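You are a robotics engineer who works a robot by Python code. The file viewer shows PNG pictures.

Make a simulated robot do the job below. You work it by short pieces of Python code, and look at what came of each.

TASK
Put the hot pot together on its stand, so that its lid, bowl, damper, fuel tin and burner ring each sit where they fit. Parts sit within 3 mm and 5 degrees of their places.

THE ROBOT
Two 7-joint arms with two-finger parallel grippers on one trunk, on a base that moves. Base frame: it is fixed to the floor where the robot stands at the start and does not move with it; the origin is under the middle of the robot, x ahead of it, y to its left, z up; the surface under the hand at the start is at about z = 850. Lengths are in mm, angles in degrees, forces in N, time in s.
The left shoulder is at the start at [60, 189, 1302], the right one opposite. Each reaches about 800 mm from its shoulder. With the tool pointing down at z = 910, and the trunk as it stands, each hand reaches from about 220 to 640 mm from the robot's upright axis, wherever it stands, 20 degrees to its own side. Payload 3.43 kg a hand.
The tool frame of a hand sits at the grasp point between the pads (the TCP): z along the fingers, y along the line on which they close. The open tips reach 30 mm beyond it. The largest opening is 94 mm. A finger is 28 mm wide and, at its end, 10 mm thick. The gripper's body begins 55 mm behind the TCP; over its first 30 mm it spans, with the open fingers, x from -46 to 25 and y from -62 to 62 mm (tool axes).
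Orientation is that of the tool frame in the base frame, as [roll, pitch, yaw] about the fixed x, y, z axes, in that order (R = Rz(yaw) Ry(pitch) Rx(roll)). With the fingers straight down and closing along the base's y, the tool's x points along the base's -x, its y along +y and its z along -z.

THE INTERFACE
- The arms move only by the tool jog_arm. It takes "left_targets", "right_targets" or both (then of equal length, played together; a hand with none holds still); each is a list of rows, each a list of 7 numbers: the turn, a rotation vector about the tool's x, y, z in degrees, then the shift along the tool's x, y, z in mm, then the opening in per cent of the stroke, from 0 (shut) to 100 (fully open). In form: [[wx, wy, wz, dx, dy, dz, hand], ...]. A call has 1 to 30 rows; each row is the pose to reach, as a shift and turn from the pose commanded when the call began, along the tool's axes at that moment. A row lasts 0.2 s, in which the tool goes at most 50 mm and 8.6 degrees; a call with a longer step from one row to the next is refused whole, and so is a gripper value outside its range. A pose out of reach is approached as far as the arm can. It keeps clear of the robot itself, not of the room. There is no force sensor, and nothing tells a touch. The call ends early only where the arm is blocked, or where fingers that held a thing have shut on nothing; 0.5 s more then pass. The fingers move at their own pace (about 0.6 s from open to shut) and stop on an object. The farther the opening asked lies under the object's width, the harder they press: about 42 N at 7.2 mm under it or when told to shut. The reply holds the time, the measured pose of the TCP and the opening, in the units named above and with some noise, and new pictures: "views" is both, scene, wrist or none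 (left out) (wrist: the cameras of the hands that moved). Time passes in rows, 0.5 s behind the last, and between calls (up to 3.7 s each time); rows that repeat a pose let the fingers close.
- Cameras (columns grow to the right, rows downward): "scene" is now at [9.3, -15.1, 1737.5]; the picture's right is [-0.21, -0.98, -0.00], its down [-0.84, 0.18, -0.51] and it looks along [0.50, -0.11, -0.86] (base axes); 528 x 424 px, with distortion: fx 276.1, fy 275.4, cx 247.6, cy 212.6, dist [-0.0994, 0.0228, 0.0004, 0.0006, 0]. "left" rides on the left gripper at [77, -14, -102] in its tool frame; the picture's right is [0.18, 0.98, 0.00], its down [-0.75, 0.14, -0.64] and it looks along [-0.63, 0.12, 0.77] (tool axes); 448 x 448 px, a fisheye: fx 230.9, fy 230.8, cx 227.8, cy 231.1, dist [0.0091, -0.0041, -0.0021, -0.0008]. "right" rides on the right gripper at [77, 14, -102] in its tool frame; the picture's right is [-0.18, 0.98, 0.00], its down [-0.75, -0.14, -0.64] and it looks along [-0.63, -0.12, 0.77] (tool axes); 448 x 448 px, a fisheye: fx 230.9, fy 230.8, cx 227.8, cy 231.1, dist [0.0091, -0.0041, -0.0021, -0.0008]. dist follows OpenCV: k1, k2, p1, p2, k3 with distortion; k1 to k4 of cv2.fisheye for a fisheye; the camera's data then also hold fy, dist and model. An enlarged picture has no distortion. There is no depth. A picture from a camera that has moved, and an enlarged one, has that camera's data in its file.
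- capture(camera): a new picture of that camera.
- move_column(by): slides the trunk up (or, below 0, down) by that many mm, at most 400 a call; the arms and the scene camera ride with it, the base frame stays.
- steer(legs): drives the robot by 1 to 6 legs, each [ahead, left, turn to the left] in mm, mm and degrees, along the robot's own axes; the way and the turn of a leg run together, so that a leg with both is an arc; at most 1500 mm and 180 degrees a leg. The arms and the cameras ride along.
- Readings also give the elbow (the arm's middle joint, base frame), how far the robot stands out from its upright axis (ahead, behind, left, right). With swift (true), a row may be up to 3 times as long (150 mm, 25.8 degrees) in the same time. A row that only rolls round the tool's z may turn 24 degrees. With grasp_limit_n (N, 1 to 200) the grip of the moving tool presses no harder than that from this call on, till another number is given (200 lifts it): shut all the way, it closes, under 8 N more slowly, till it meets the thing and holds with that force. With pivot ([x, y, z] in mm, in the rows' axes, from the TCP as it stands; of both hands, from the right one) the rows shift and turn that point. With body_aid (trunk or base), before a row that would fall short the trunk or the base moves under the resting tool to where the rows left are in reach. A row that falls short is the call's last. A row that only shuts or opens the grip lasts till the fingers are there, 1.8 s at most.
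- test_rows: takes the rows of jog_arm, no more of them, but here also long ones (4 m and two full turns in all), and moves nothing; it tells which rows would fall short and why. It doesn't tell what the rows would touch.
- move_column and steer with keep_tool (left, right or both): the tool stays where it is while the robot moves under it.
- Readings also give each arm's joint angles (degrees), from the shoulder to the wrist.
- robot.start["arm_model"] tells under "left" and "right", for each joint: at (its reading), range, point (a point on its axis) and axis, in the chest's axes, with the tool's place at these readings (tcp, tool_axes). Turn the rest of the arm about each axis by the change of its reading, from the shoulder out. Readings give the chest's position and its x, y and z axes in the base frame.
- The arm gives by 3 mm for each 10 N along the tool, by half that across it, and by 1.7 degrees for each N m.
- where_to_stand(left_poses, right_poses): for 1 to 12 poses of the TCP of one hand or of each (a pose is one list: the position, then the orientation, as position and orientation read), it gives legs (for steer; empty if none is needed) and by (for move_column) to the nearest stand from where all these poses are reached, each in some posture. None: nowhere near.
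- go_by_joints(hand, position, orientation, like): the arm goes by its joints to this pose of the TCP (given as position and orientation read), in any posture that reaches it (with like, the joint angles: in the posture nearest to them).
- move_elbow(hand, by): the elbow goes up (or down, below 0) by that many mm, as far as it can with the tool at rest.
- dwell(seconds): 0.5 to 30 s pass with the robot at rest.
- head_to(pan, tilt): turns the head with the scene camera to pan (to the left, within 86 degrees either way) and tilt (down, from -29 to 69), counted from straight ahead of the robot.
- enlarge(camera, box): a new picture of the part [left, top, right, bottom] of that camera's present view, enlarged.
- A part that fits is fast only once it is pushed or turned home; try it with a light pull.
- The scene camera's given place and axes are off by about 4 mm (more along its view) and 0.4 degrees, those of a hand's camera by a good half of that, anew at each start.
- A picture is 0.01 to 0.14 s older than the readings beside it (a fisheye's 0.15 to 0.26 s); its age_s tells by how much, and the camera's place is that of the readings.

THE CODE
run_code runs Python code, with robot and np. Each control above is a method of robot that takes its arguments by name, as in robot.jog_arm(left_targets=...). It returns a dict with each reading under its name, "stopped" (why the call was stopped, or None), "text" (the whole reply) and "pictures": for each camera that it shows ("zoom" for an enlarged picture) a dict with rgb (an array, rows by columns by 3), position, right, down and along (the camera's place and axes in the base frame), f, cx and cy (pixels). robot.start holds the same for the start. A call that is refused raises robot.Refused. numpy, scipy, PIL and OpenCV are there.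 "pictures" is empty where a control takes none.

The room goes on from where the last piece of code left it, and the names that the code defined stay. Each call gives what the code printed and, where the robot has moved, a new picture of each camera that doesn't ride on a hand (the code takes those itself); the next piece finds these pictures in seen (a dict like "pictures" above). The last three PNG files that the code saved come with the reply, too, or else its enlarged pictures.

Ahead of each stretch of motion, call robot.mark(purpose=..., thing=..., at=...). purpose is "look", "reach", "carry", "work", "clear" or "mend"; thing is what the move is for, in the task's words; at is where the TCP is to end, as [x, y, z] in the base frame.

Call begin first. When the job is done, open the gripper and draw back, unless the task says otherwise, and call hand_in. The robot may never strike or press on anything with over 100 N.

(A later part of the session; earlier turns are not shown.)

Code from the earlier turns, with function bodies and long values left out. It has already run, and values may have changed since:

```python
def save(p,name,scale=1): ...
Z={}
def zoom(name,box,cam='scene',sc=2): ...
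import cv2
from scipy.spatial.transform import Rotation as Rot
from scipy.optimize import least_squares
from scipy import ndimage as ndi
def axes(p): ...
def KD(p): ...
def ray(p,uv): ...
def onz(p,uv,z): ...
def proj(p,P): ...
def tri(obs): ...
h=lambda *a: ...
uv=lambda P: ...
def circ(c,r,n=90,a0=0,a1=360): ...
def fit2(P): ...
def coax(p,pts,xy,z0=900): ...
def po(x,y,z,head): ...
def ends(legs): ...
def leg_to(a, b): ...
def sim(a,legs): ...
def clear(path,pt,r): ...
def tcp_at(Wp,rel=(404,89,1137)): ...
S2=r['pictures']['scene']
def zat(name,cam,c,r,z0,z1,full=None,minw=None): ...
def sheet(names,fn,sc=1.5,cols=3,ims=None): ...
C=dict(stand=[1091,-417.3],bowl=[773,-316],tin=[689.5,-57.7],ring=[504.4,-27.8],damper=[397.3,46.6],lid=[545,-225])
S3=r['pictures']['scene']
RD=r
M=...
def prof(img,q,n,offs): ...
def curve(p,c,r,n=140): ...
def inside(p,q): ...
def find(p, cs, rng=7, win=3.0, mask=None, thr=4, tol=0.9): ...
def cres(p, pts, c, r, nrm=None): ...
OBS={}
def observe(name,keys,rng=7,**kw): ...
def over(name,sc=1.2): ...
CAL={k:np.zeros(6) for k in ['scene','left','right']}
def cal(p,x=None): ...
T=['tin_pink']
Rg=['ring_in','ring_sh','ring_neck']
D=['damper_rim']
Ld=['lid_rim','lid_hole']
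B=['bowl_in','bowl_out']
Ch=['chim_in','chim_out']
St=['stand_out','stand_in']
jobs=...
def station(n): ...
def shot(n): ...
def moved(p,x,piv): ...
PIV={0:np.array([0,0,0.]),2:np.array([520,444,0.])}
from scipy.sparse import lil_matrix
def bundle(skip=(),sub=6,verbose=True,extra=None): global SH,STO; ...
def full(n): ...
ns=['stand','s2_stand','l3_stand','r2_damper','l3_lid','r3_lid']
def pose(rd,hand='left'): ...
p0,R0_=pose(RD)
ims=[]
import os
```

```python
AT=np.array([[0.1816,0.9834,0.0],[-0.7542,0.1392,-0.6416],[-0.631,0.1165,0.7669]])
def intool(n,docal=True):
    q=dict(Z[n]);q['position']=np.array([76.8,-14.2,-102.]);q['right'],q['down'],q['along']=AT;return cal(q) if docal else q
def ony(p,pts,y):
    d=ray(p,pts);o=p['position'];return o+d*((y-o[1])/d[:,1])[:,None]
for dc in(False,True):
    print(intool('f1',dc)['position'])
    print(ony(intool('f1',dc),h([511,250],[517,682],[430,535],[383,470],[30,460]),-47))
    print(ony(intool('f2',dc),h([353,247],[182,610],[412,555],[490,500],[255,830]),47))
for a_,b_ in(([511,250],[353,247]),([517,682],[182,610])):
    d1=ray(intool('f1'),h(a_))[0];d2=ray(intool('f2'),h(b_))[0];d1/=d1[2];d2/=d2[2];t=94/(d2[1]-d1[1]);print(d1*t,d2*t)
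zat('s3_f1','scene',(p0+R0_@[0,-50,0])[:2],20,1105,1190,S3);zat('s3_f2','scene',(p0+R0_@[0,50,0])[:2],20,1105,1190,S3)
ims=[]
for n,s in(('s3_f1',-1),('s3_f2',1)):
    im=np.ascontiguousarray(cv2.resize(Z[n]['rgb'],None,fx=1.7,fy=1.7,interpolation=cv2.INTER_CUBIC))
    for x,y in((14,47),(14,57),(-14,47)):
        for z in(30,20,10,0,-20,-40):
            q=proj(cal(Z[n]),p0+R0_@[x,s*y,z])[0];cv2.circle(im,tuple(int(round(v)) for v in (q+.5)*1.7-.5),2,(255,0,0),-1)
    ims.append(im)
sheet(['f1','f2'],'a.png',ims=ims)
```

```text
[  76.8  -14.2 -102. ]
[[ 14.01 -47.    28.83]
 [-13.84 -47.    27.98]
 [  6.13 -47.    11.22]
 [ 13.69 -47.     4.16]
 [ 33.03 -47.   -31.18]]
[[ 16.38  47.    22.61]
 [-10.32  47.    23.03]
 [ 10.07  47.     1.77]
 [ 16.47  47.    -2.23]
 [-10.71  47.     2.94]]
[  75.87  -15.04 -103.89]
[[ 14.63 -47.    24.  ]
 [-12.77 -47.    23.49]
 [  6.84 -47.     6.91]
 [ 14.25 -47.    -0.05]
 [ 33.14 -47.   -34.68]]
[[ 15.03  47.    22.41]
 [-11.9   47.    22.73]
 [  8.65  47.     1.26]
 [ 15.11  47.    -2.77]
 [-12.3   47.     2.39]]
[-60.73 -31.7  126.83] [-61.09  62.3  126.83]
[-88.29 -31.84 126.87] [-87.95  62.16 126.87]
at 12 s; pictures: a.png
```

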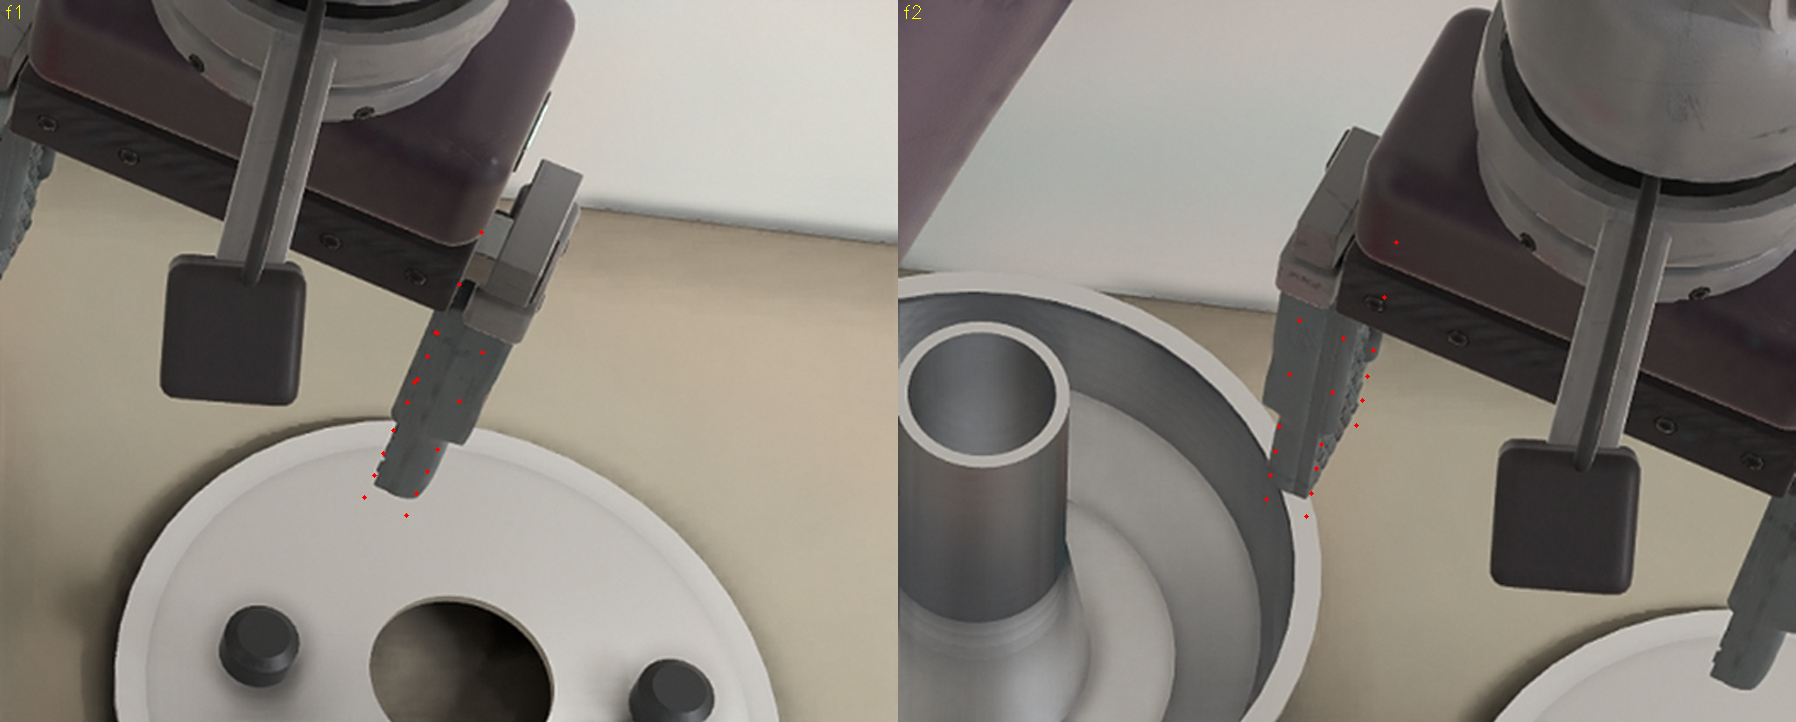

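```python
import inspect
CPRI={'left':(np.r_[AT@[0,-1.5,.8],0,0,0],[.6,.8,1.3,.17,.17,.17]),'right':([0]*6,[1.6,1.6,2.5,.17,.17,.17]),'scene':([0]*6,[3,3,5,.3,.3,.3])}
KPRI={'tin_base':(850,1.)}
from scipy.optimize._numdiff import approx_derivative
def bundle(skip=(),sub=6,verbose=True):
    global SH,STO
    ob=[(n,k,p[::sub] if len(p)>40 else p[::2]) for (n,k),p in OBS.items() if len(p)>12 and (n,k) not in skip]
    ks=sorted({k for n,k,p in ob});os_=sorted({M[k][0] for k in ks});sh=sorted({shot(n) for n,k,p in ob})
    idx={};x0=[];sg=[]
    def add(key,v,s): idx[key]=slice(len(x0),len(x0)+len(v));x0.extend(v);sg.extend(s)
    for o in os_: add(('o',o),C[o],[100,100])
    for k in ks: add(('k',k),[KPRI.get(k,M[k][1:])[0],M[k][2]],[KPRI.get(k,(0,100))[1],100])
    for c in CAL: add(('c',c),*CPRI[c])
    for s in(0,2): add(('s',s),[0]*6,[3,3,.3,.03,.03,.3])
    for s in sh: add(('h',s),[0]*6,[.8,.8,.8,.08,.08,.08])
    x0=np.array(x0,float);sg=np.array(sg,float)
    def cam(x,n):
        p=cal(Z[n],x[idx['c',Z[n]['cam']]]);p=moved(p,x[idx['h',shot(n)]],p['position'])
        return moved(p,x[idx['s',station(n)]],PIV[station(n)]) if station(n)!=3 else p
    def parts(x):
        cs={n:cam(x,n) for n in {o[0] for o in ob}}
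        return [cres(cs[n],p,[*x[idx['o',M[k][0]]],x[idx['k',k]][0]],x[idx['k',k]][1]) for n,k,p in ob]
    f=lambda x:np.r_[np.concatenate(parts(x))/.8,(x-x0)/sg]
    N=sum(len(o[2]) for o in ob);Sp=lil_matrix((N+len(x0),len(x0)));i=0
    for n,k,p in ob:
        for key in[('o',M[k][0]),('k',k),('c',Z[n]['cam']),('h',shot(n)),('s',station(n))]:
            if key in idx: Sp[i:i+len(p),idx[key]]=1
        i+=len(p)
    for j in range(len(x0)):Sp[N+j,j]=1
    x=x0.copy()
    for it in range(6):
        r=f(x);J=approx_derivative(f,x,method='2-point',abs_step=1e-4,sparsity=Sp.tocsr()).toarray();w=np.ones(len(r));w[:N]=1/np.sqrt(1+(r[:N]/(1.5 if it>1 else 50))**2)
        Hh=(J*w[:,None]).T@(J*w[:,None]);x-=np.linalg.solve(Hh,(J*w[:,None]).T@(r*w))
    sd=np.sqrt(np.diag(np.linalg.inv(Hh)))
    for o in os_: C[o]=x[idx['o',o]].copy()
    for k in ks: M[k]=(M[k][0],*x[idx['k',k]])
    for c in CAL: CAL[c]=x[idx['c',c]].copy()
    SH={s:x[idx['h',s]] for s in sh};STO={s:x[idx['s',s]] for s in(0,2)}
    if verbose:
        for key,s in idx.items():
            if key[0]!='h' or verbose>1: print(key[1] if key[0]!='h' else (key[1][0],int(key[1][1]),int(key[1][3])),x[s],'+-',sd[s])
    print('bad',[(n,k,round(float(np.sqrt(np.mean(e**2))),2)) for (n,k,p),e in zip(ob,parts(x)) if np.sqrt(np.mean(e**2))>.7])
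M['tin_base']=('tin',853.5,25.4)
def nearside(p,c,lim=70):
    def m(q):
        e=onz(p,q,c[2])[:,:2]-c[:2];d=p['position'][:2]-c[:2];return e@d/np.linalg.norm(e,axis=1)/np.linalg.norm(d)>np.cos(np.radians(lim))
    return m
for n in('tin','l2_tin','s3_tin'): observe(n,['tin_base'],3,mask=nearside(cal(Z[n]),np.r_[C['tin'],853.5],80))
OBS.pop(('r3_lid','lid_rim'))
bundle(verbose=2)
def Rdown(head): return Rot.from_euler('xyz',[180,0,head+180],degrees=True).as_matrix()
CMD={'left':[np.array(RD['left_position']),Rdown(-120.5),100.],'right':[np.array(RD['right_position']),Rdown(-120.5),100.]}
def row(hand,p,Rm,g):
    p0,R0,_=CMD[hand];return [*np.degrees(Rot.from_matrix(R0.T@Rm).as_rotvec()).tolist(),*(R0.T@(np.array(p,float)-p0)).tolist(),float(g)]
RA=[285,265,1080]
seq=[([684,-59,900],-120),([684,-59,1080],-120),([1082,-417,1060],-90),([1082,-417,900],-90),([1082,-417,1060],-90),([502,-29,1000],-150),([502,-29,890],-150),([774,-319,1100],-110),([774,-319,1005],-110),([1082,-417,1130],-90),([600,-237,1000],-190),([600,-237,900],-190),([1050,-365,1170],-100),([395,45,1000],-160),([395,45,900],-160),([1082,-417,1170],-90)]
t=robot.test_rows(left_targets=[row('left',p,Rdown(hd),60) for p,hd in seq[:9]],right_targets=[row('right',RA,Rdown(-175),100)]*9);print(t['text'])
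t=robot.test_rows(left_targets=[row('left',p,Rdown(hd),60) for p,hd in seq[9:]],right_targets=[row('right',RA,Rdown(-175),100)]*7);print(t['text'])
```

```text
tin tin_base 60 [ 0.44 -0.17 25.08]
l2_tin tin_base 61 [ 0.33 -0.66 24.85]
s3_tin tin_base 56 [-0.15 -0.06 25.1 ]
bowl [ 774.   -318.78] +- [1.04 1.13]
damper [394.67  45.65] +- [1.05 1.18]
lid [ 540.38 -224.34] +- [0.89 1.02]
ring [501.09 -28.78] +- [0.89 1.05]
stand [1080.4  -416.16] +- [1.73 1.56]
tin [683.81 -58.83] +- [0.86 1.02]
bowl_in [917.85  92.83] +- [0.91 0.27]
bowl_out [917.9  100.55] +- [0.91 0.29]
chim_in [1000.37   20.  ] +- [0.82 0.08]
chim_out [1000.36   23.68] +- [0.83 0.09]
damper_rim [862.23  29.72] +- [0.95 0.08]
lid_hole [877.    26.96] +- [0.92 0.09]
lid_rim [857.32  99.55] +- [0.95 0.28]
ring_in [874.44  13.96] +- [0.9  0.05]
ring_neck [874.35  18.12] +- [0.91 0.06]
ring_sh [861.25  29.47] +- [0.92 0.08]
stand_out [935.05  58.31] +- [1.06 0.18]
tin_base [850.43  25.02] +- [0.88 0.17]
tin_pink [891.72  22.7 ] +- [0.87 0.07]
tin_top [891.16  25.17] +- [0.96 0.09]
scene [-2.44  3.05  4.94  0.05  0.24 -0.03] +- [1.23 1.14 2.29 0.06 0.08 0.11]
left [-1.45 -0.04  0.26  0.1   0.05 -0.17] +- [0.56 0.7  1.01 0.07 0.09 0.1 ]
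right [-0.75 -2.27  2.2   0.04  0.03 -0.  ] +- [1.09 0.99 1.19 0.11 0.1  0.1 ]
0 [-0.76  0.97 -0.04 -0.   -0.   -0.02] +- [1.77 1.73 0.29 0.03 0.03 0.1 ]
2 [-0.75  2.13  0.12 -0.01  0.   -0.07] +- [1.28 1.17 0.28 0.03 0.03 0.08]
('left', 409, 1238) [-0.05 -0.49  1.29  0.    0.04 -0.05] +- [0.68 0.67 0.59 0.06 0.06 0.07]
('left', 688, 1240) [-0.09  0.03 -0.8   0.02 -0.03  0.09] +- [0.66 0.66 0.58 0.06 0.06 0.07]
('right', 169, 1181) [ 0.23  0.47 -0.46  0.06  0.01  0.03] +- [0.71 0.71 0.71 0.07 0.07 0.08]
('right', 444, 1181) [-0.17 -0.13 -0.08 -0.05 -0.02 -0.02] +- [0.69 0.69 0.68 0.07 0.07 0.07]
('scene', 9, 1737) [-0.05  0.07 -0.28 -0.01 -0.02 -0.  ] +- [0.78 0.78 0.61 0.06 0.06 0.08]
('scene', 544, 1739) [-0.24  0.18 -0.01  0.    0.    0.03] +- [0.72 0.7  0.64 0.06 0.06 0.07]
('scene', 817, 1739) [ 0.36 -0.12  0.07  0.01  0.   -0.04] +- [0.71 0.7  0.6  0.06 0.06 0.06]
bad []
every row is in reach
every row is in reach
at 12 s; pictures: scene
```

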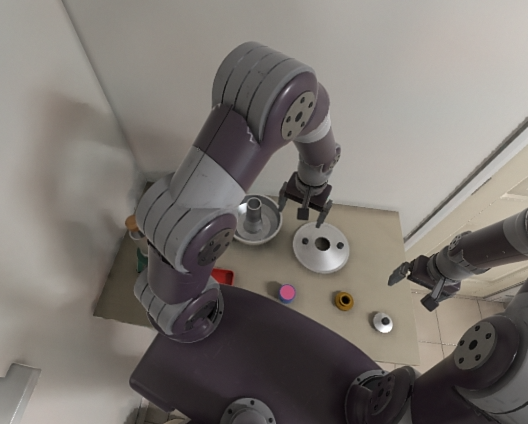

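```python
from scipy.spatial.transform import Slerp
def dense(P,rad):
    P=[np.array(p,float) for p in P];o=[P[0]]
    for i in range(1,len(P)-1):
        a,b,c=P[i-1:i+2];la,lc=np.linalg.norm(a-b),np.linalg.norm(c-b);rr=rad[i-1] if np.ndim(rad) else rad
        s=b+(a-b)*min(rr/la,1 if i==1 else .5);e=b+(c-b)*min(rr/lc,1 if i==len(P)-2 else .5)
        for t in np.linspace(0,1,15):o.append((1-t)**2*s+2*t*(1-t)*b+t*t*e)
    o.append(P[-1]);o=np.array(o);return o,np.r_[0,np.cumsum(np.linalg.norm(np.diff(o,axis=0),axis=1)+1e-9)]
def ease(n):
    t=(np.arange(n)+.5)/n;v=np.minimum(1,np.minimum(t,1-t)/.3+.1);return np.cumsum(v)/v.sum()
def plan(hand,way,Rm=None,g=None,step=40,rad=60,n=None,rspan=(0,1),gspan=(0,.7),rstep=7):
    p0,R0,g0=CMD[hand];Rm=R0 if Rm is None else Rm;g=g0 if g is None else g
    o,s=dense([p0]+list(way),rad);an=np.degrees(Rot.from_matrix(R0.T@Rm).magnitude())/(rspan[1]-rspan[0])
    if n is None:
        n=1
        while np.diff(np.r_[0,ease(n)]).max()*max(s[-1]/step,an/rstep)>1:n+=1
    sl=Slerp([0,1],Rot.from_matrix([R0,Rm]));sp=lambda e,a:float(np.clip((e-a[0])/(a[1]-a[0]),0,1))
    return [(np.array([np.interp(e*s[-1],s,o[:,k]) for k in range(3)]),sl(sp(e,rspan)).as_matrix(),g0+(g-g0)*sp(e,gspan)) for e in ease(n)]
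LOG=[]
def run(left=None,right=None,**kw):
    global RD
    a={}
    for hnd,pl in(('left',left),('right',right)):
        if pl: a[hnd+'_targets']=[row(hnd,*x) for x in pl]
    r=robot.jog_arm(**a,**kw);RD=r
    for hnd,pl in(('left',left),('right',right)):
        if pl: CMD[hnd]=list(pl[-1])
    p,Rm=pose(r);LOG.append((CMD['left'][0].copy(),CMD['left'][1].copy(),p,Rm))
    print('t',r['time_s'],'stopped',r['stopped'],'pos',p,'err',p-CMD['left'][0],'rot err',np.degrees(Rot.from_matrix(Rm@CMD['left'][1].T).as_rotvec()),'w',r['left_grip_width'],'chest',r['chest position'],r['left_joint angles'])
    ex=[l for l in r['text'].split('\n') if l.split(':')[0] not in robot.start]
    if ex: print(ex)
    return r
def grip(g,n=1): return [(CMD['left'][0],CMD['left'][1],g)]*n
tgt=[*C['tin'],945]
robot.mark(purpose='reach',thing='fuel tin',at=[*np.round(C['tin']).tolist(),900])
pl=plan('left',[[*C['tin'],1010],tgt],Rdown(-120.5),76,rad=70);pr=plan('right',[[290,110,1080],RA],Rdown(-175),100,rad=150)
n=max(len(pl),len(pr));print(n)
pl=plan('left',[[*C['tin'],1010],tgt],Rdown(-120.5),76,rad=70,n=n);pr=plan('right',[[290,110,1080],RA],Rdown(-175),100,rad=150,n=n)
r=run(pl,pr);print(r['right_position'])
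F=robot.capture(camera='left')['pictures']['left'];save(F,'a.png',2)
zat('l4_tin','left',C['tin'],30,850,893,F);zat('l4_lid','left',C['lid'],102,850,880,F);zat('l4_knob','left',[600,-237],20,860,890,F);zat('l4_bowl','left',C['bowl'],102,850,920,F);zat('l4_ring','left',C['ring'],34,850,876,F)
sheet(['l4_tin','l4_lid','l4_knob','l4_bowl','l4_ring'],'b.png',1.3)
```

```text
11
t 15.6 stopped None pos [682.9 -57.4 947. ] err [-0.91  1.43  2.  ] rot err [ 0.   0.  -0.1] w 72.5 chest [788.7, 192.2, 1300.6] [-36.2, 37.2, 41.1, 108.9, -0.2, -7.4, 36.4]
["left joints allow a turn about the tool's z of: [360.0, -300.0]", "right joints allow a turn about the tool's z of: [180.0, -160.0]"]
[287.0, 264.6, 1080.7]
at 16 s; pictures: scene, a.png, b.png
```

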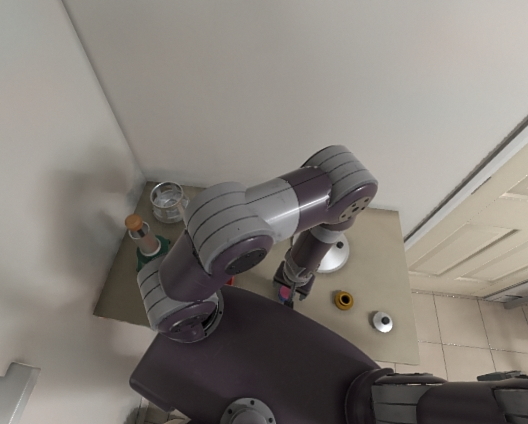

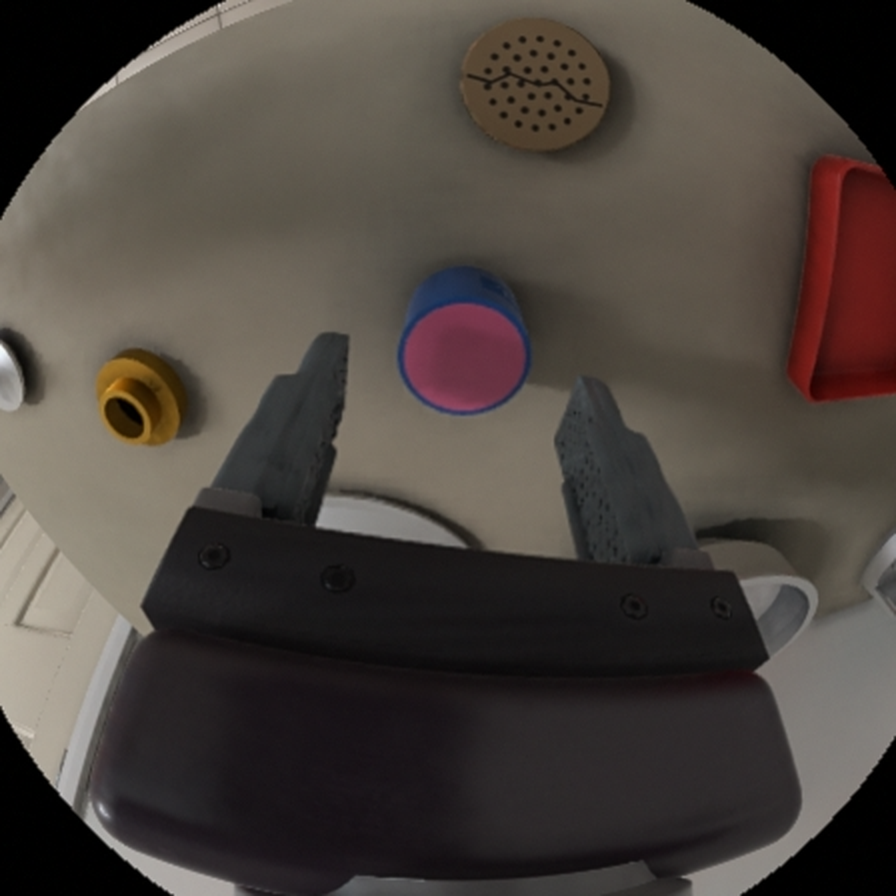

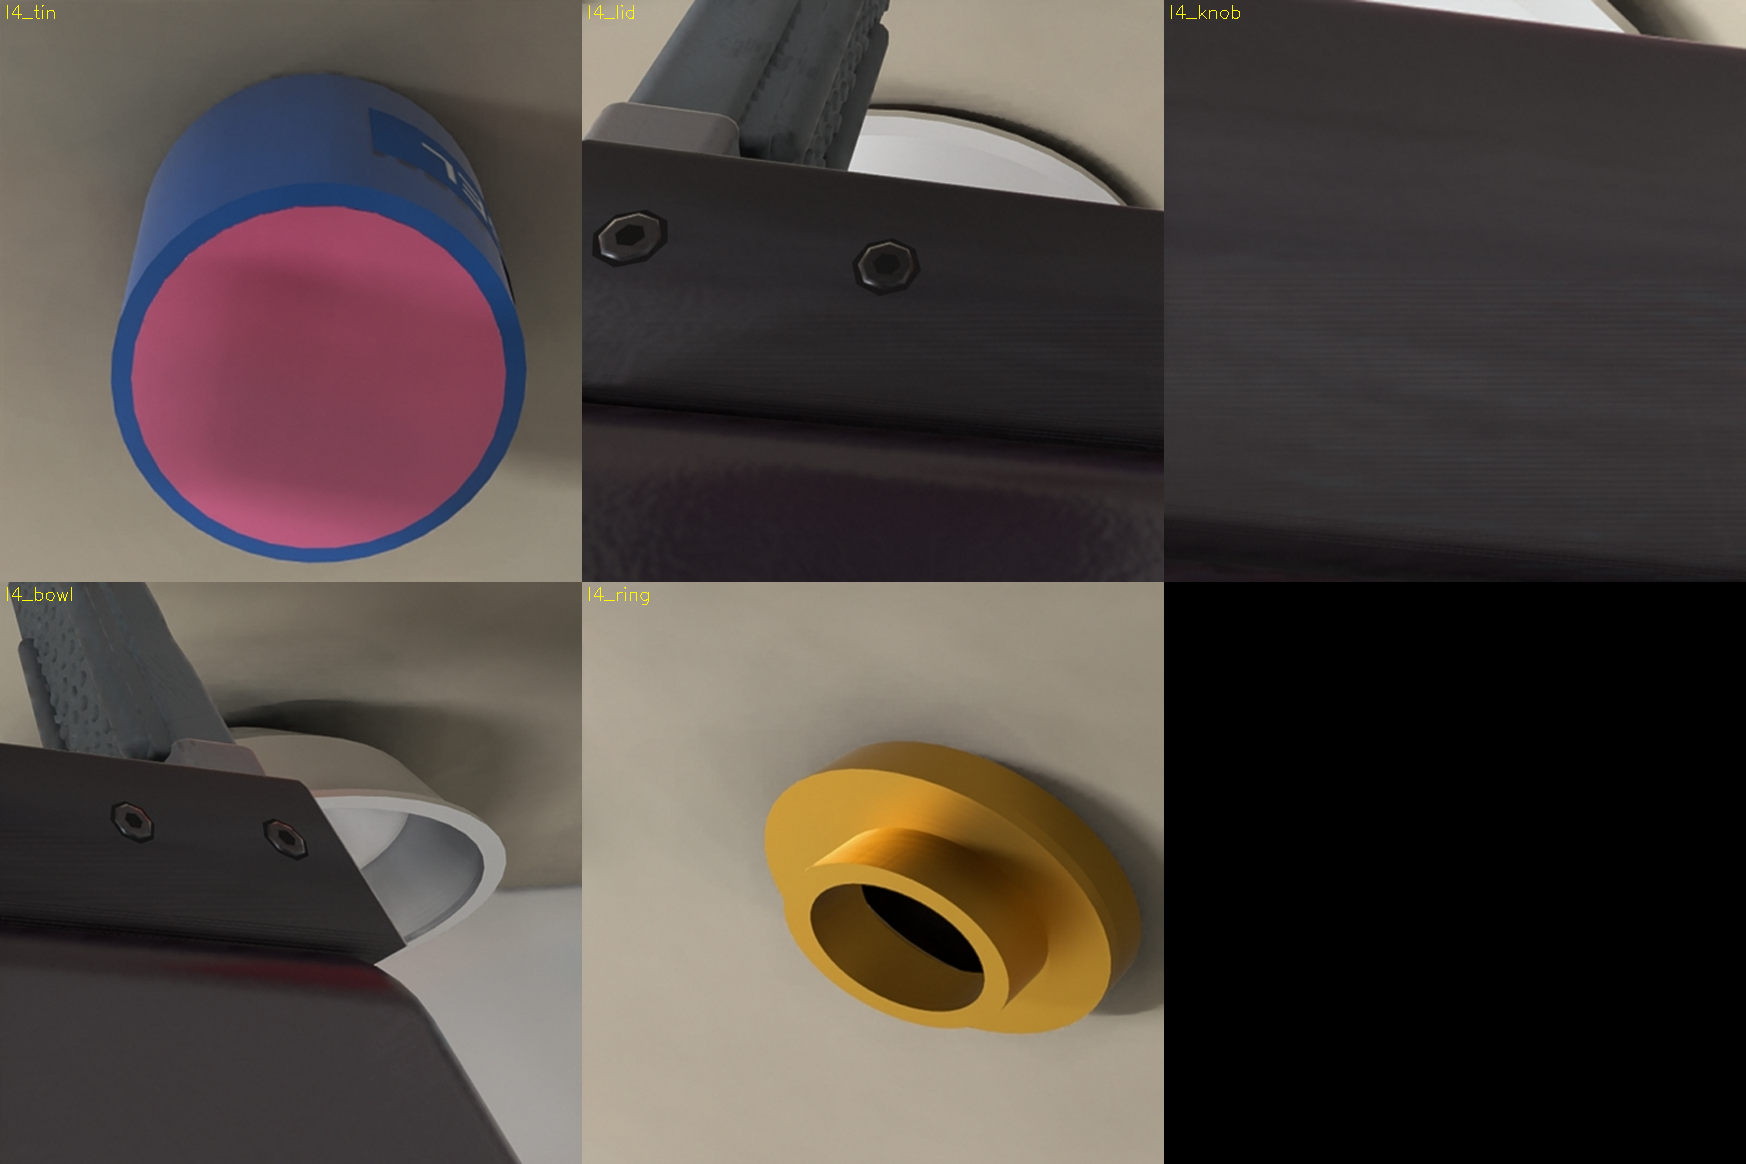

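```python
zat('s4_stand','scene',C['stand'],76,850,936);
def zbox(name,box,cam='left'):
    z=robot.enlarge(camera=cam,box=box)['pictures']['zoom'];z['cam']=cam;Z[name]=z;return z
zbox('f3',[135,152,205,222]);zbox('f4',[260,172,330,242])
observe('l4_tin',['tin_pink','tin_top'],3,win=4);observe('l4_tin',['tin_base'],2,mask=nearside(cal(Z['l4_tin']),np.r_[C['tin'],850],65))
observe('l4_ring',['ring_in','ring_sh'],4);observe('s4_stand',['stand_out'],3)
bundle(verbose=2)
sheet(['f3','f4'],'a.png',ims=[cv2.resize(np.clip(Z[n]['rgb']*1.7,0,255).astype(np.uint8),None,fx=2,fy=2,interpolation=cv2.INTER_CUBIC) for n in('f3','f4')])
sheet(['s4_stand','l4_tin'],'b.png',ims=[over('s4_stand',1.7),over('l4_tin',1.6)])
def in_tool(n,keys,free_tilt=False,start=None):
    # centre of the first circle in the tool frame, from known radii and height differences
    p=intool(n);w=cal(Z[n]);Rw=axes(w).T@axes(p);up=Rw.T@[0,0,1.];k0=keys[0]
    c0=Rw.T@(np.r_[C[M[k0][0]],M[k0][1]]-w['position'])+p['position'] if start is None else start
    def f(x):
        nn=up+[x[3],x[4],0];nn/=np.linalg.norm(nn)
        return np.r_[np.concatenate([cres(p,OBS[n,k],x[:3]+nn*(M[k][1]-M[k0][1]),M[k][2],nn) for k in keys]),x[3:]*(1 if free_tilt else 1e5)]
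    s=least_squares(f,np.r_[c0,0,0],loss='cauchy',f_scale=1,x_scale=[1,1,1,.01,.01]);nn=up+[s.x[3],s.x[4],0];return s.x[:3],nn/np.linalg.norm(nn),np.sqrt(np.mean(s.fun**2))
print(in_tool('l4_tin',['tin_pink','tin_top']))
```

```text
l4_tin tin_pink 139 [ 0.94 -3.07 22.74]
l4_tin tin_top 139 [ 0.9  -3.2  25.28]
l4_tin tin_base 18 [-0.7  -4.16 27.13]
l4_ring ring_in 140 [ 0.14 -3.13 14.06]
l4_ring ring_sh 114 [ 0.16 -3.14 29.6 ]
s4_stand stand_out 140 [-0.15 -0.01 58.35]
bowl [ 773.88 -319.44] +- [0.96 1.08]
damper [395.53  44.6 ] +- [0.94 1.07]
lid [ 540.76 -225.02] +- [0.84 0.98]
ring [501.7  -29.78] +- [0.8  0.96]
stand [1079.61 -416.84] +- [1.55 1.49]
tin [684.06 -59.93] +- [0.76 0.92]
bowl_in [918.22  92.67] +- [0.85 0.24]
bowl_out [918.27 100.37] +- [0.85 0.26]
chim_in [1000.56   19.96] +- [0.79 0.07]
chim_out [1000.55   23.64] +- [0.79 0.08]
damper_rim [862.54  29.67] +- [0.88 0.08]
lid_hole [877.41  26.91] +- [0.85 0.09]
lid_rim [857.77  99.37] +- [0.87 0.25]
ring_in [874.75  13.95] +- [0.84 0.04]
ring_neck [874.68  18.09] +- [0.84 0.06]
ring_sh [861.62  29.42] +- [0.85 0.07]
stand_out [935.49  58.23] +- [1.   0.16]
tin_base [850.89  25.04] +- [0.82 0.13]
tin_pink [892.03  22.63] +- [0.81 0.06]
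tin_top [891.7   25.09] +- [0.81 0.07]
scene [-2.61  2.72  6.65  0.06  0.27  0.02] +- [1.15 1.12 2.08 0.06 0.08 0.1 ]
left [-1.59 -0.31  0.49  0.08  0.03 -0.1 ] +- [0.56 0.68 0.96 0.06 0.08 0.09]
right [ 0.12 -2.27  2.58  0.04  0.02  0.03] +- [1.03 0.97 1.16 0.11 0.1  0.1 ]
0 [-0.62  0.52 -0.04 -0.   -0.   -0.01] +- [1.74 1.7  0.29 0.03 0.03 0.1 ]
2 [-0.01  1.4   0.1  -0.    0.   -0.05] +- [1.2  1.08 0.28 0.03 0.03 0.07]
('left', 409, 1238) [ 0.1  -0.84  1.23 -0.    0.05 -0.05] +- [0.66 0.65 0.56 0.06 0.06 0.07]
('left', 688, 1240) [ 0.23 -0.82 -0.76  0.01 -0.02  0.1 ] +- [0.53 0.56 0.52 0.06 0.05 0.05]
('left', 710, 1046) [-0.67  1.42 -0.22  0.01 -0.03 -0.03] +- [0.54 0.56 0.53 0.07 0.06 0.05]
('right', 169, 1181) [ 0.24  0.56 -0.52  0.06  0.01  0.03] +- [0.7  0.7  0.71 0.07 0.07 0.08]
('right', 444, 1181) [-0.02 -0.38 -0.04 -0.06 -0.03 -0.04] +- [0.68 0.68 0.68 0.07 0.07 0.07]
('scene', 9, 1737) [-0.04  0.04 -0.29 -0.02 -0.01 -0.  ] +- [0.78 0.78 0.61 0.06 0.05 0.08]
('scene', 544, 1739) [-0.34  0.38  0.04  0.01 -0.    0.02] +- [0.71 0.69 0.63 0.05 0.05 0.06]
('scene', 815, 1737) [ 0.09 -0.11 -0.05 -0.   -0.01  0.  ] +- [0.73 0.73 0.75 0.06 0.06 0.07]
('scene', 817, 1739) [ 0.41 -0.24  0.06  0.01  0.01 -0.03] +- [0.68 0.67 0.59 0.05 0.05 0.06]
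bad [('l4_tin', 'tin_base', 1.21)]
(array([-0.93,  1.99, 52.8 ]), array([-0., -0., -1.]), np.float64(0.2401385750926046))
at 16 s; pictures: a.png, b.png
```

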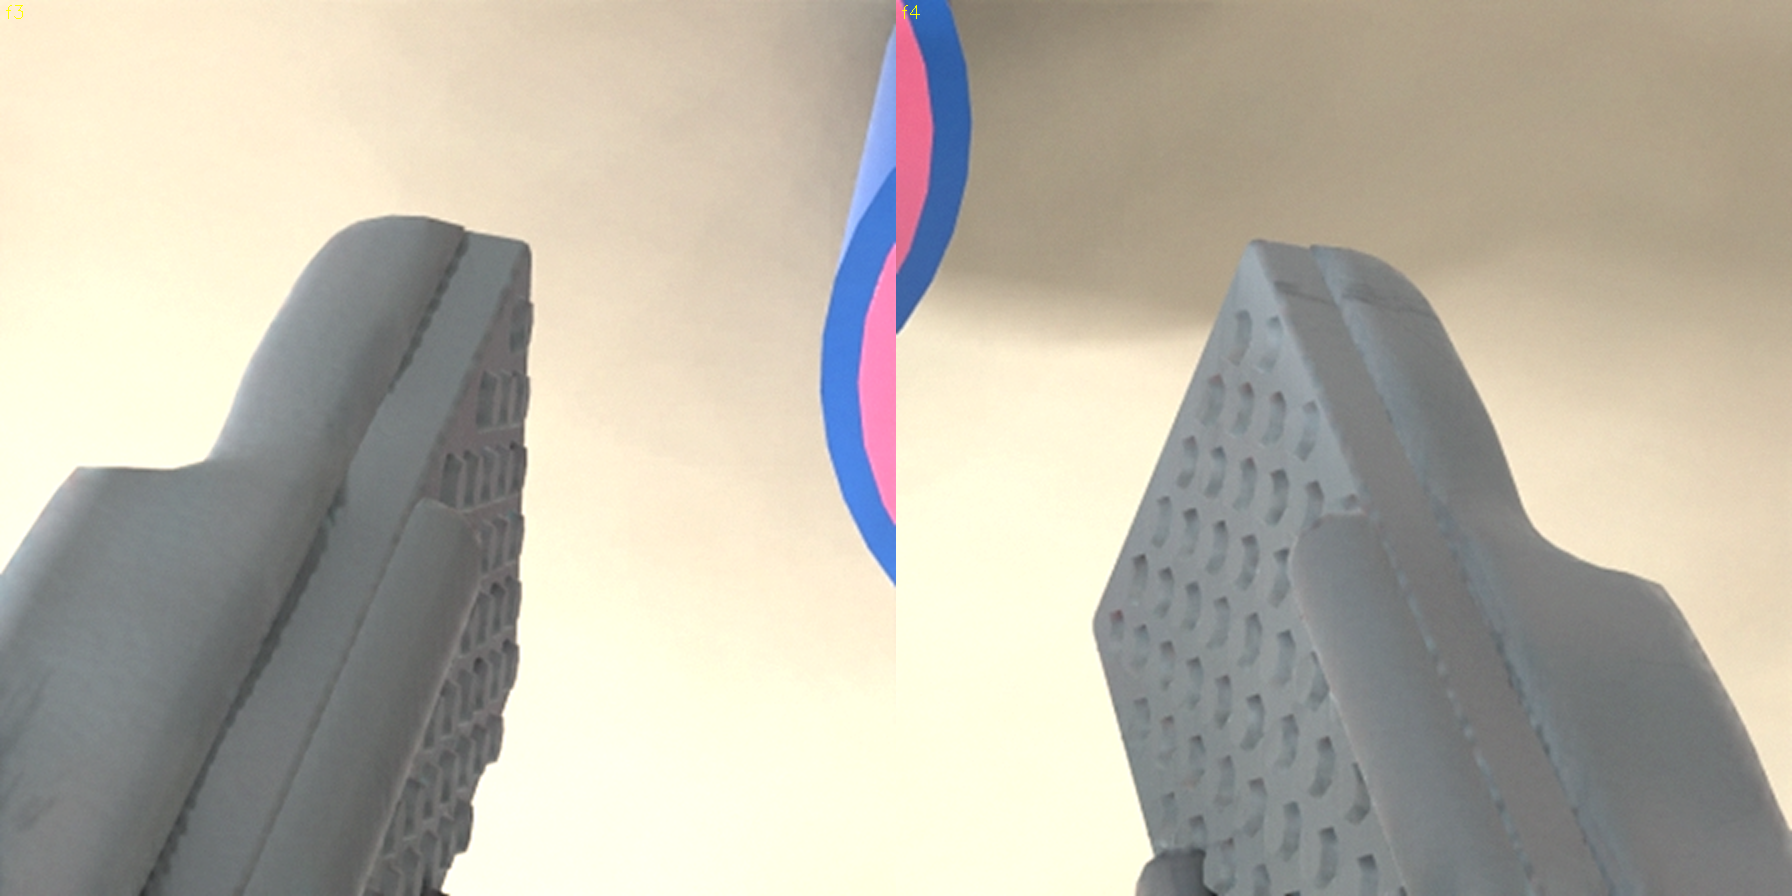

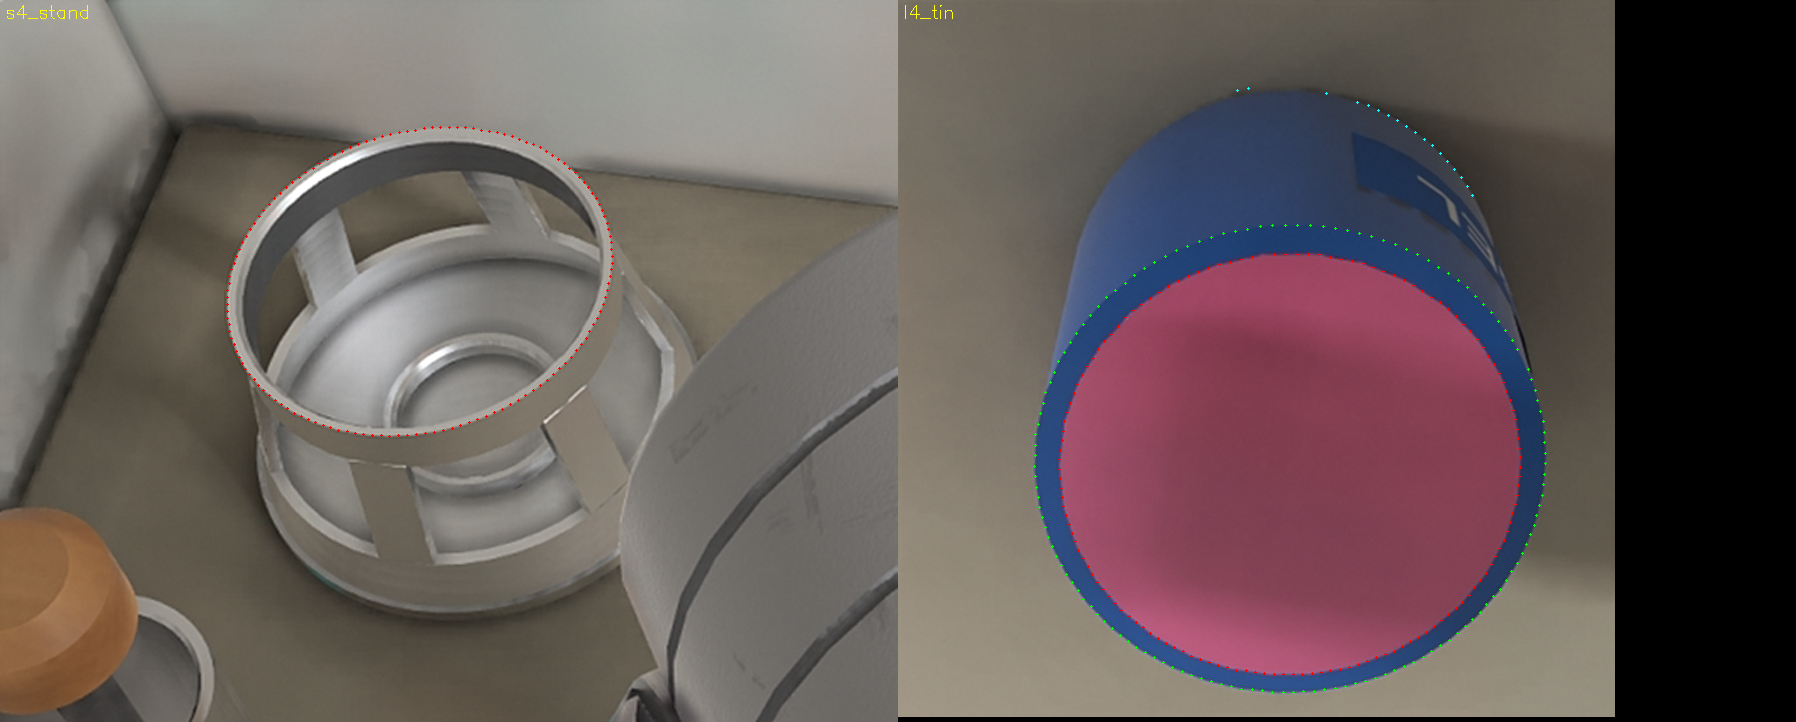

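```python
OBS.pop(('l4_tin','tin_base'))
d1=ray(intool('f3'),h([531,240]))[0];d2=ray(intool('f4'),h([355,237]))[0];d1/=d1[2];d2/=d2[2]
e1=ray(intool('f1'),h([511,250]))[0];e2=ray(intool('f2'),h([353,247]))[0];e1/=e1[2];e2/=e2[2]
t=(94.1-72.5)/((e2[1]-e1[1])-(d2[1]-d1[1]));o=intool('f1')['position'];print(t,o,o+d1*t,o+d2*t,o+e1*t,o+e2*t)
c,_,_=in_tool('l4_tin',['tin_pink','tin_top'])
p0,Rc,_=CMD['left'];tgt=p0+Rc@[c[0],c[1],c[2]-10]
robot.mark(purpose='reach',thing='fuel tin',at=tgt.round(1).tolist())
pl=plan('left',[p0+Rc@[c[0],c[1],18],tgt],step=18,rad=10)
r=run(pl+[(tgt,Rc,76),(tgt,Rc,0)],grasp_limit_n=20)
F=robot.capture(camera='left')['pictures']['left'];save(F,'a.png',1.5)
zat('l5_tin','left',C['tin'],30,850,893,F);observe('l5_tin',['tin_pink','tin_top'],4,win=4)
print(in_tool('l5_tin',['tin_pink','tin_top']),in_tool('l5_tin',['tin_pink','tin_top'],True));sheet(['l5_tin'],'b.png',ims=[over('l5_tin',1.6)])
```

```text
127.4372387362464 [  76.43  -15.75 -101.42] [ 15.41 -37.06  26.01] [14.95 35.78 26.01] [ 15.4  -47.72  26.01] [14.97 46.73 26.01]
t 18.7 stopped None pos [685.1 -61.4 903. ] err [ 0.05 -0.76  0.8 ] rot err [ 0.12 -0.19 -0.  ] w 49.3 chest [788.7, 192.4, 1300.6] [-35.3, 45.6, 42.6, 101.9, -0.5, -10.0, 35.9]
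["left joints allow a turn about the tool's z of: [360.0, -130.0]"]
l5_tin tin_pink 139 [ 1.25 -0.61 22.79]
l5_tin tin_top 122 [ 1.26 -0.64 25.28]
(array([ 1.02, -0.46,  9.58]), array([ 0.,  0., -1.]), np.float64(0.303963466072755)) (array([ 1.  , -0.46,  9.61]), array([ 0., -0., -1.]), np.float64(0.27690409539384286))
at 19 s; pictures: scene, a.png, b.png
```

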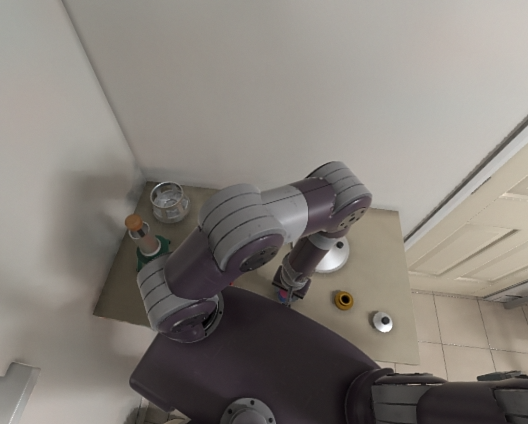

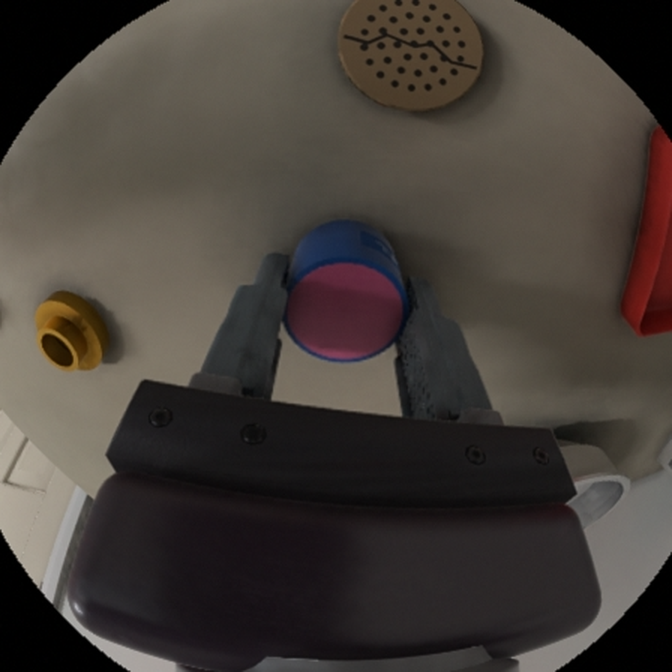

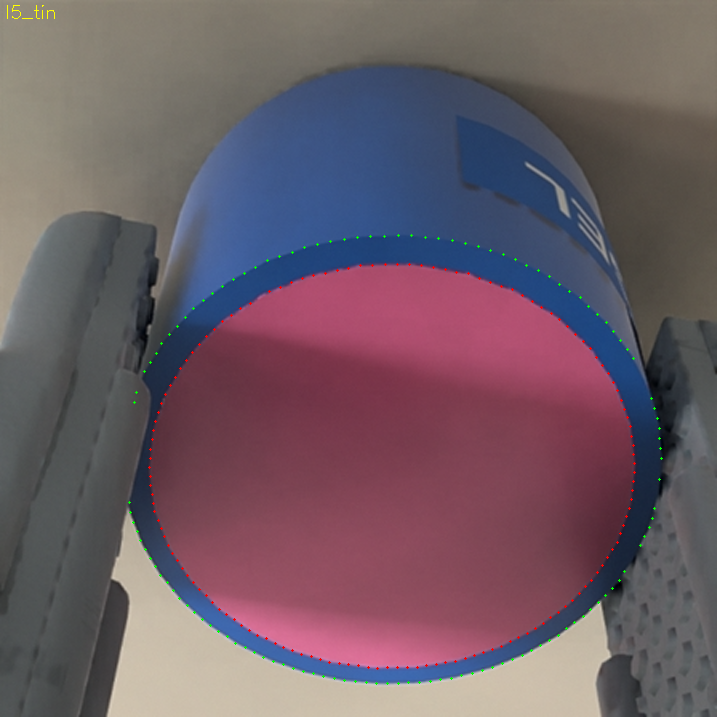

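```python
def unobs(n,keys): 
    for k in keys: OBS.pop((n,k),None)
unobs('l5_tin',['tin_pink','tin_top'])
p0=CMD['left'][0]
robot.mark(purpose='carry',thing='fuel tin',at=[*np.round(C['stand']).tolist(),906])
pl=plan('left',[[p0[0],p0[1],1035],[*C['stand'],1035],[*C['stand'],1005]],Rdown(-90),rad=[100,40],rspan=(.1,.9));print(len(pl))
r=run(pl)
F=robot.capture(camera='left')['pictures']['left'];save(F,'a.png',1.5)
zat('l6_stand','left',C['stand'],62,880,936,F);zat('l6_seat','left',C['stand'],36,853,862,F)
sheet(['l6_stand','l6_seat'],'b.png',2)
```

```text
22
t 22.9 stopped stopped in row 19 (left hand): the held thing left the tool; the commanded pose is now the measured one pos [1059.5 -398.6 1033.7] err [-20.11  18.24  28.7 ] rot err [0.2 0.1 0. ] w 26.1 chest [791.8, 191.4, 1305.5] [47.7, 55.6, 4.1, 86.8, 0.1, 33.7, -17.2]
["left joints allow a turn about the tool's z of: [150.0, -190.0]", 'stopped in row 19 (left hand): the held thing left the tool; the commanded pose is now the measured one']
at 24 s; pictures: scene, a.png, b.png
```

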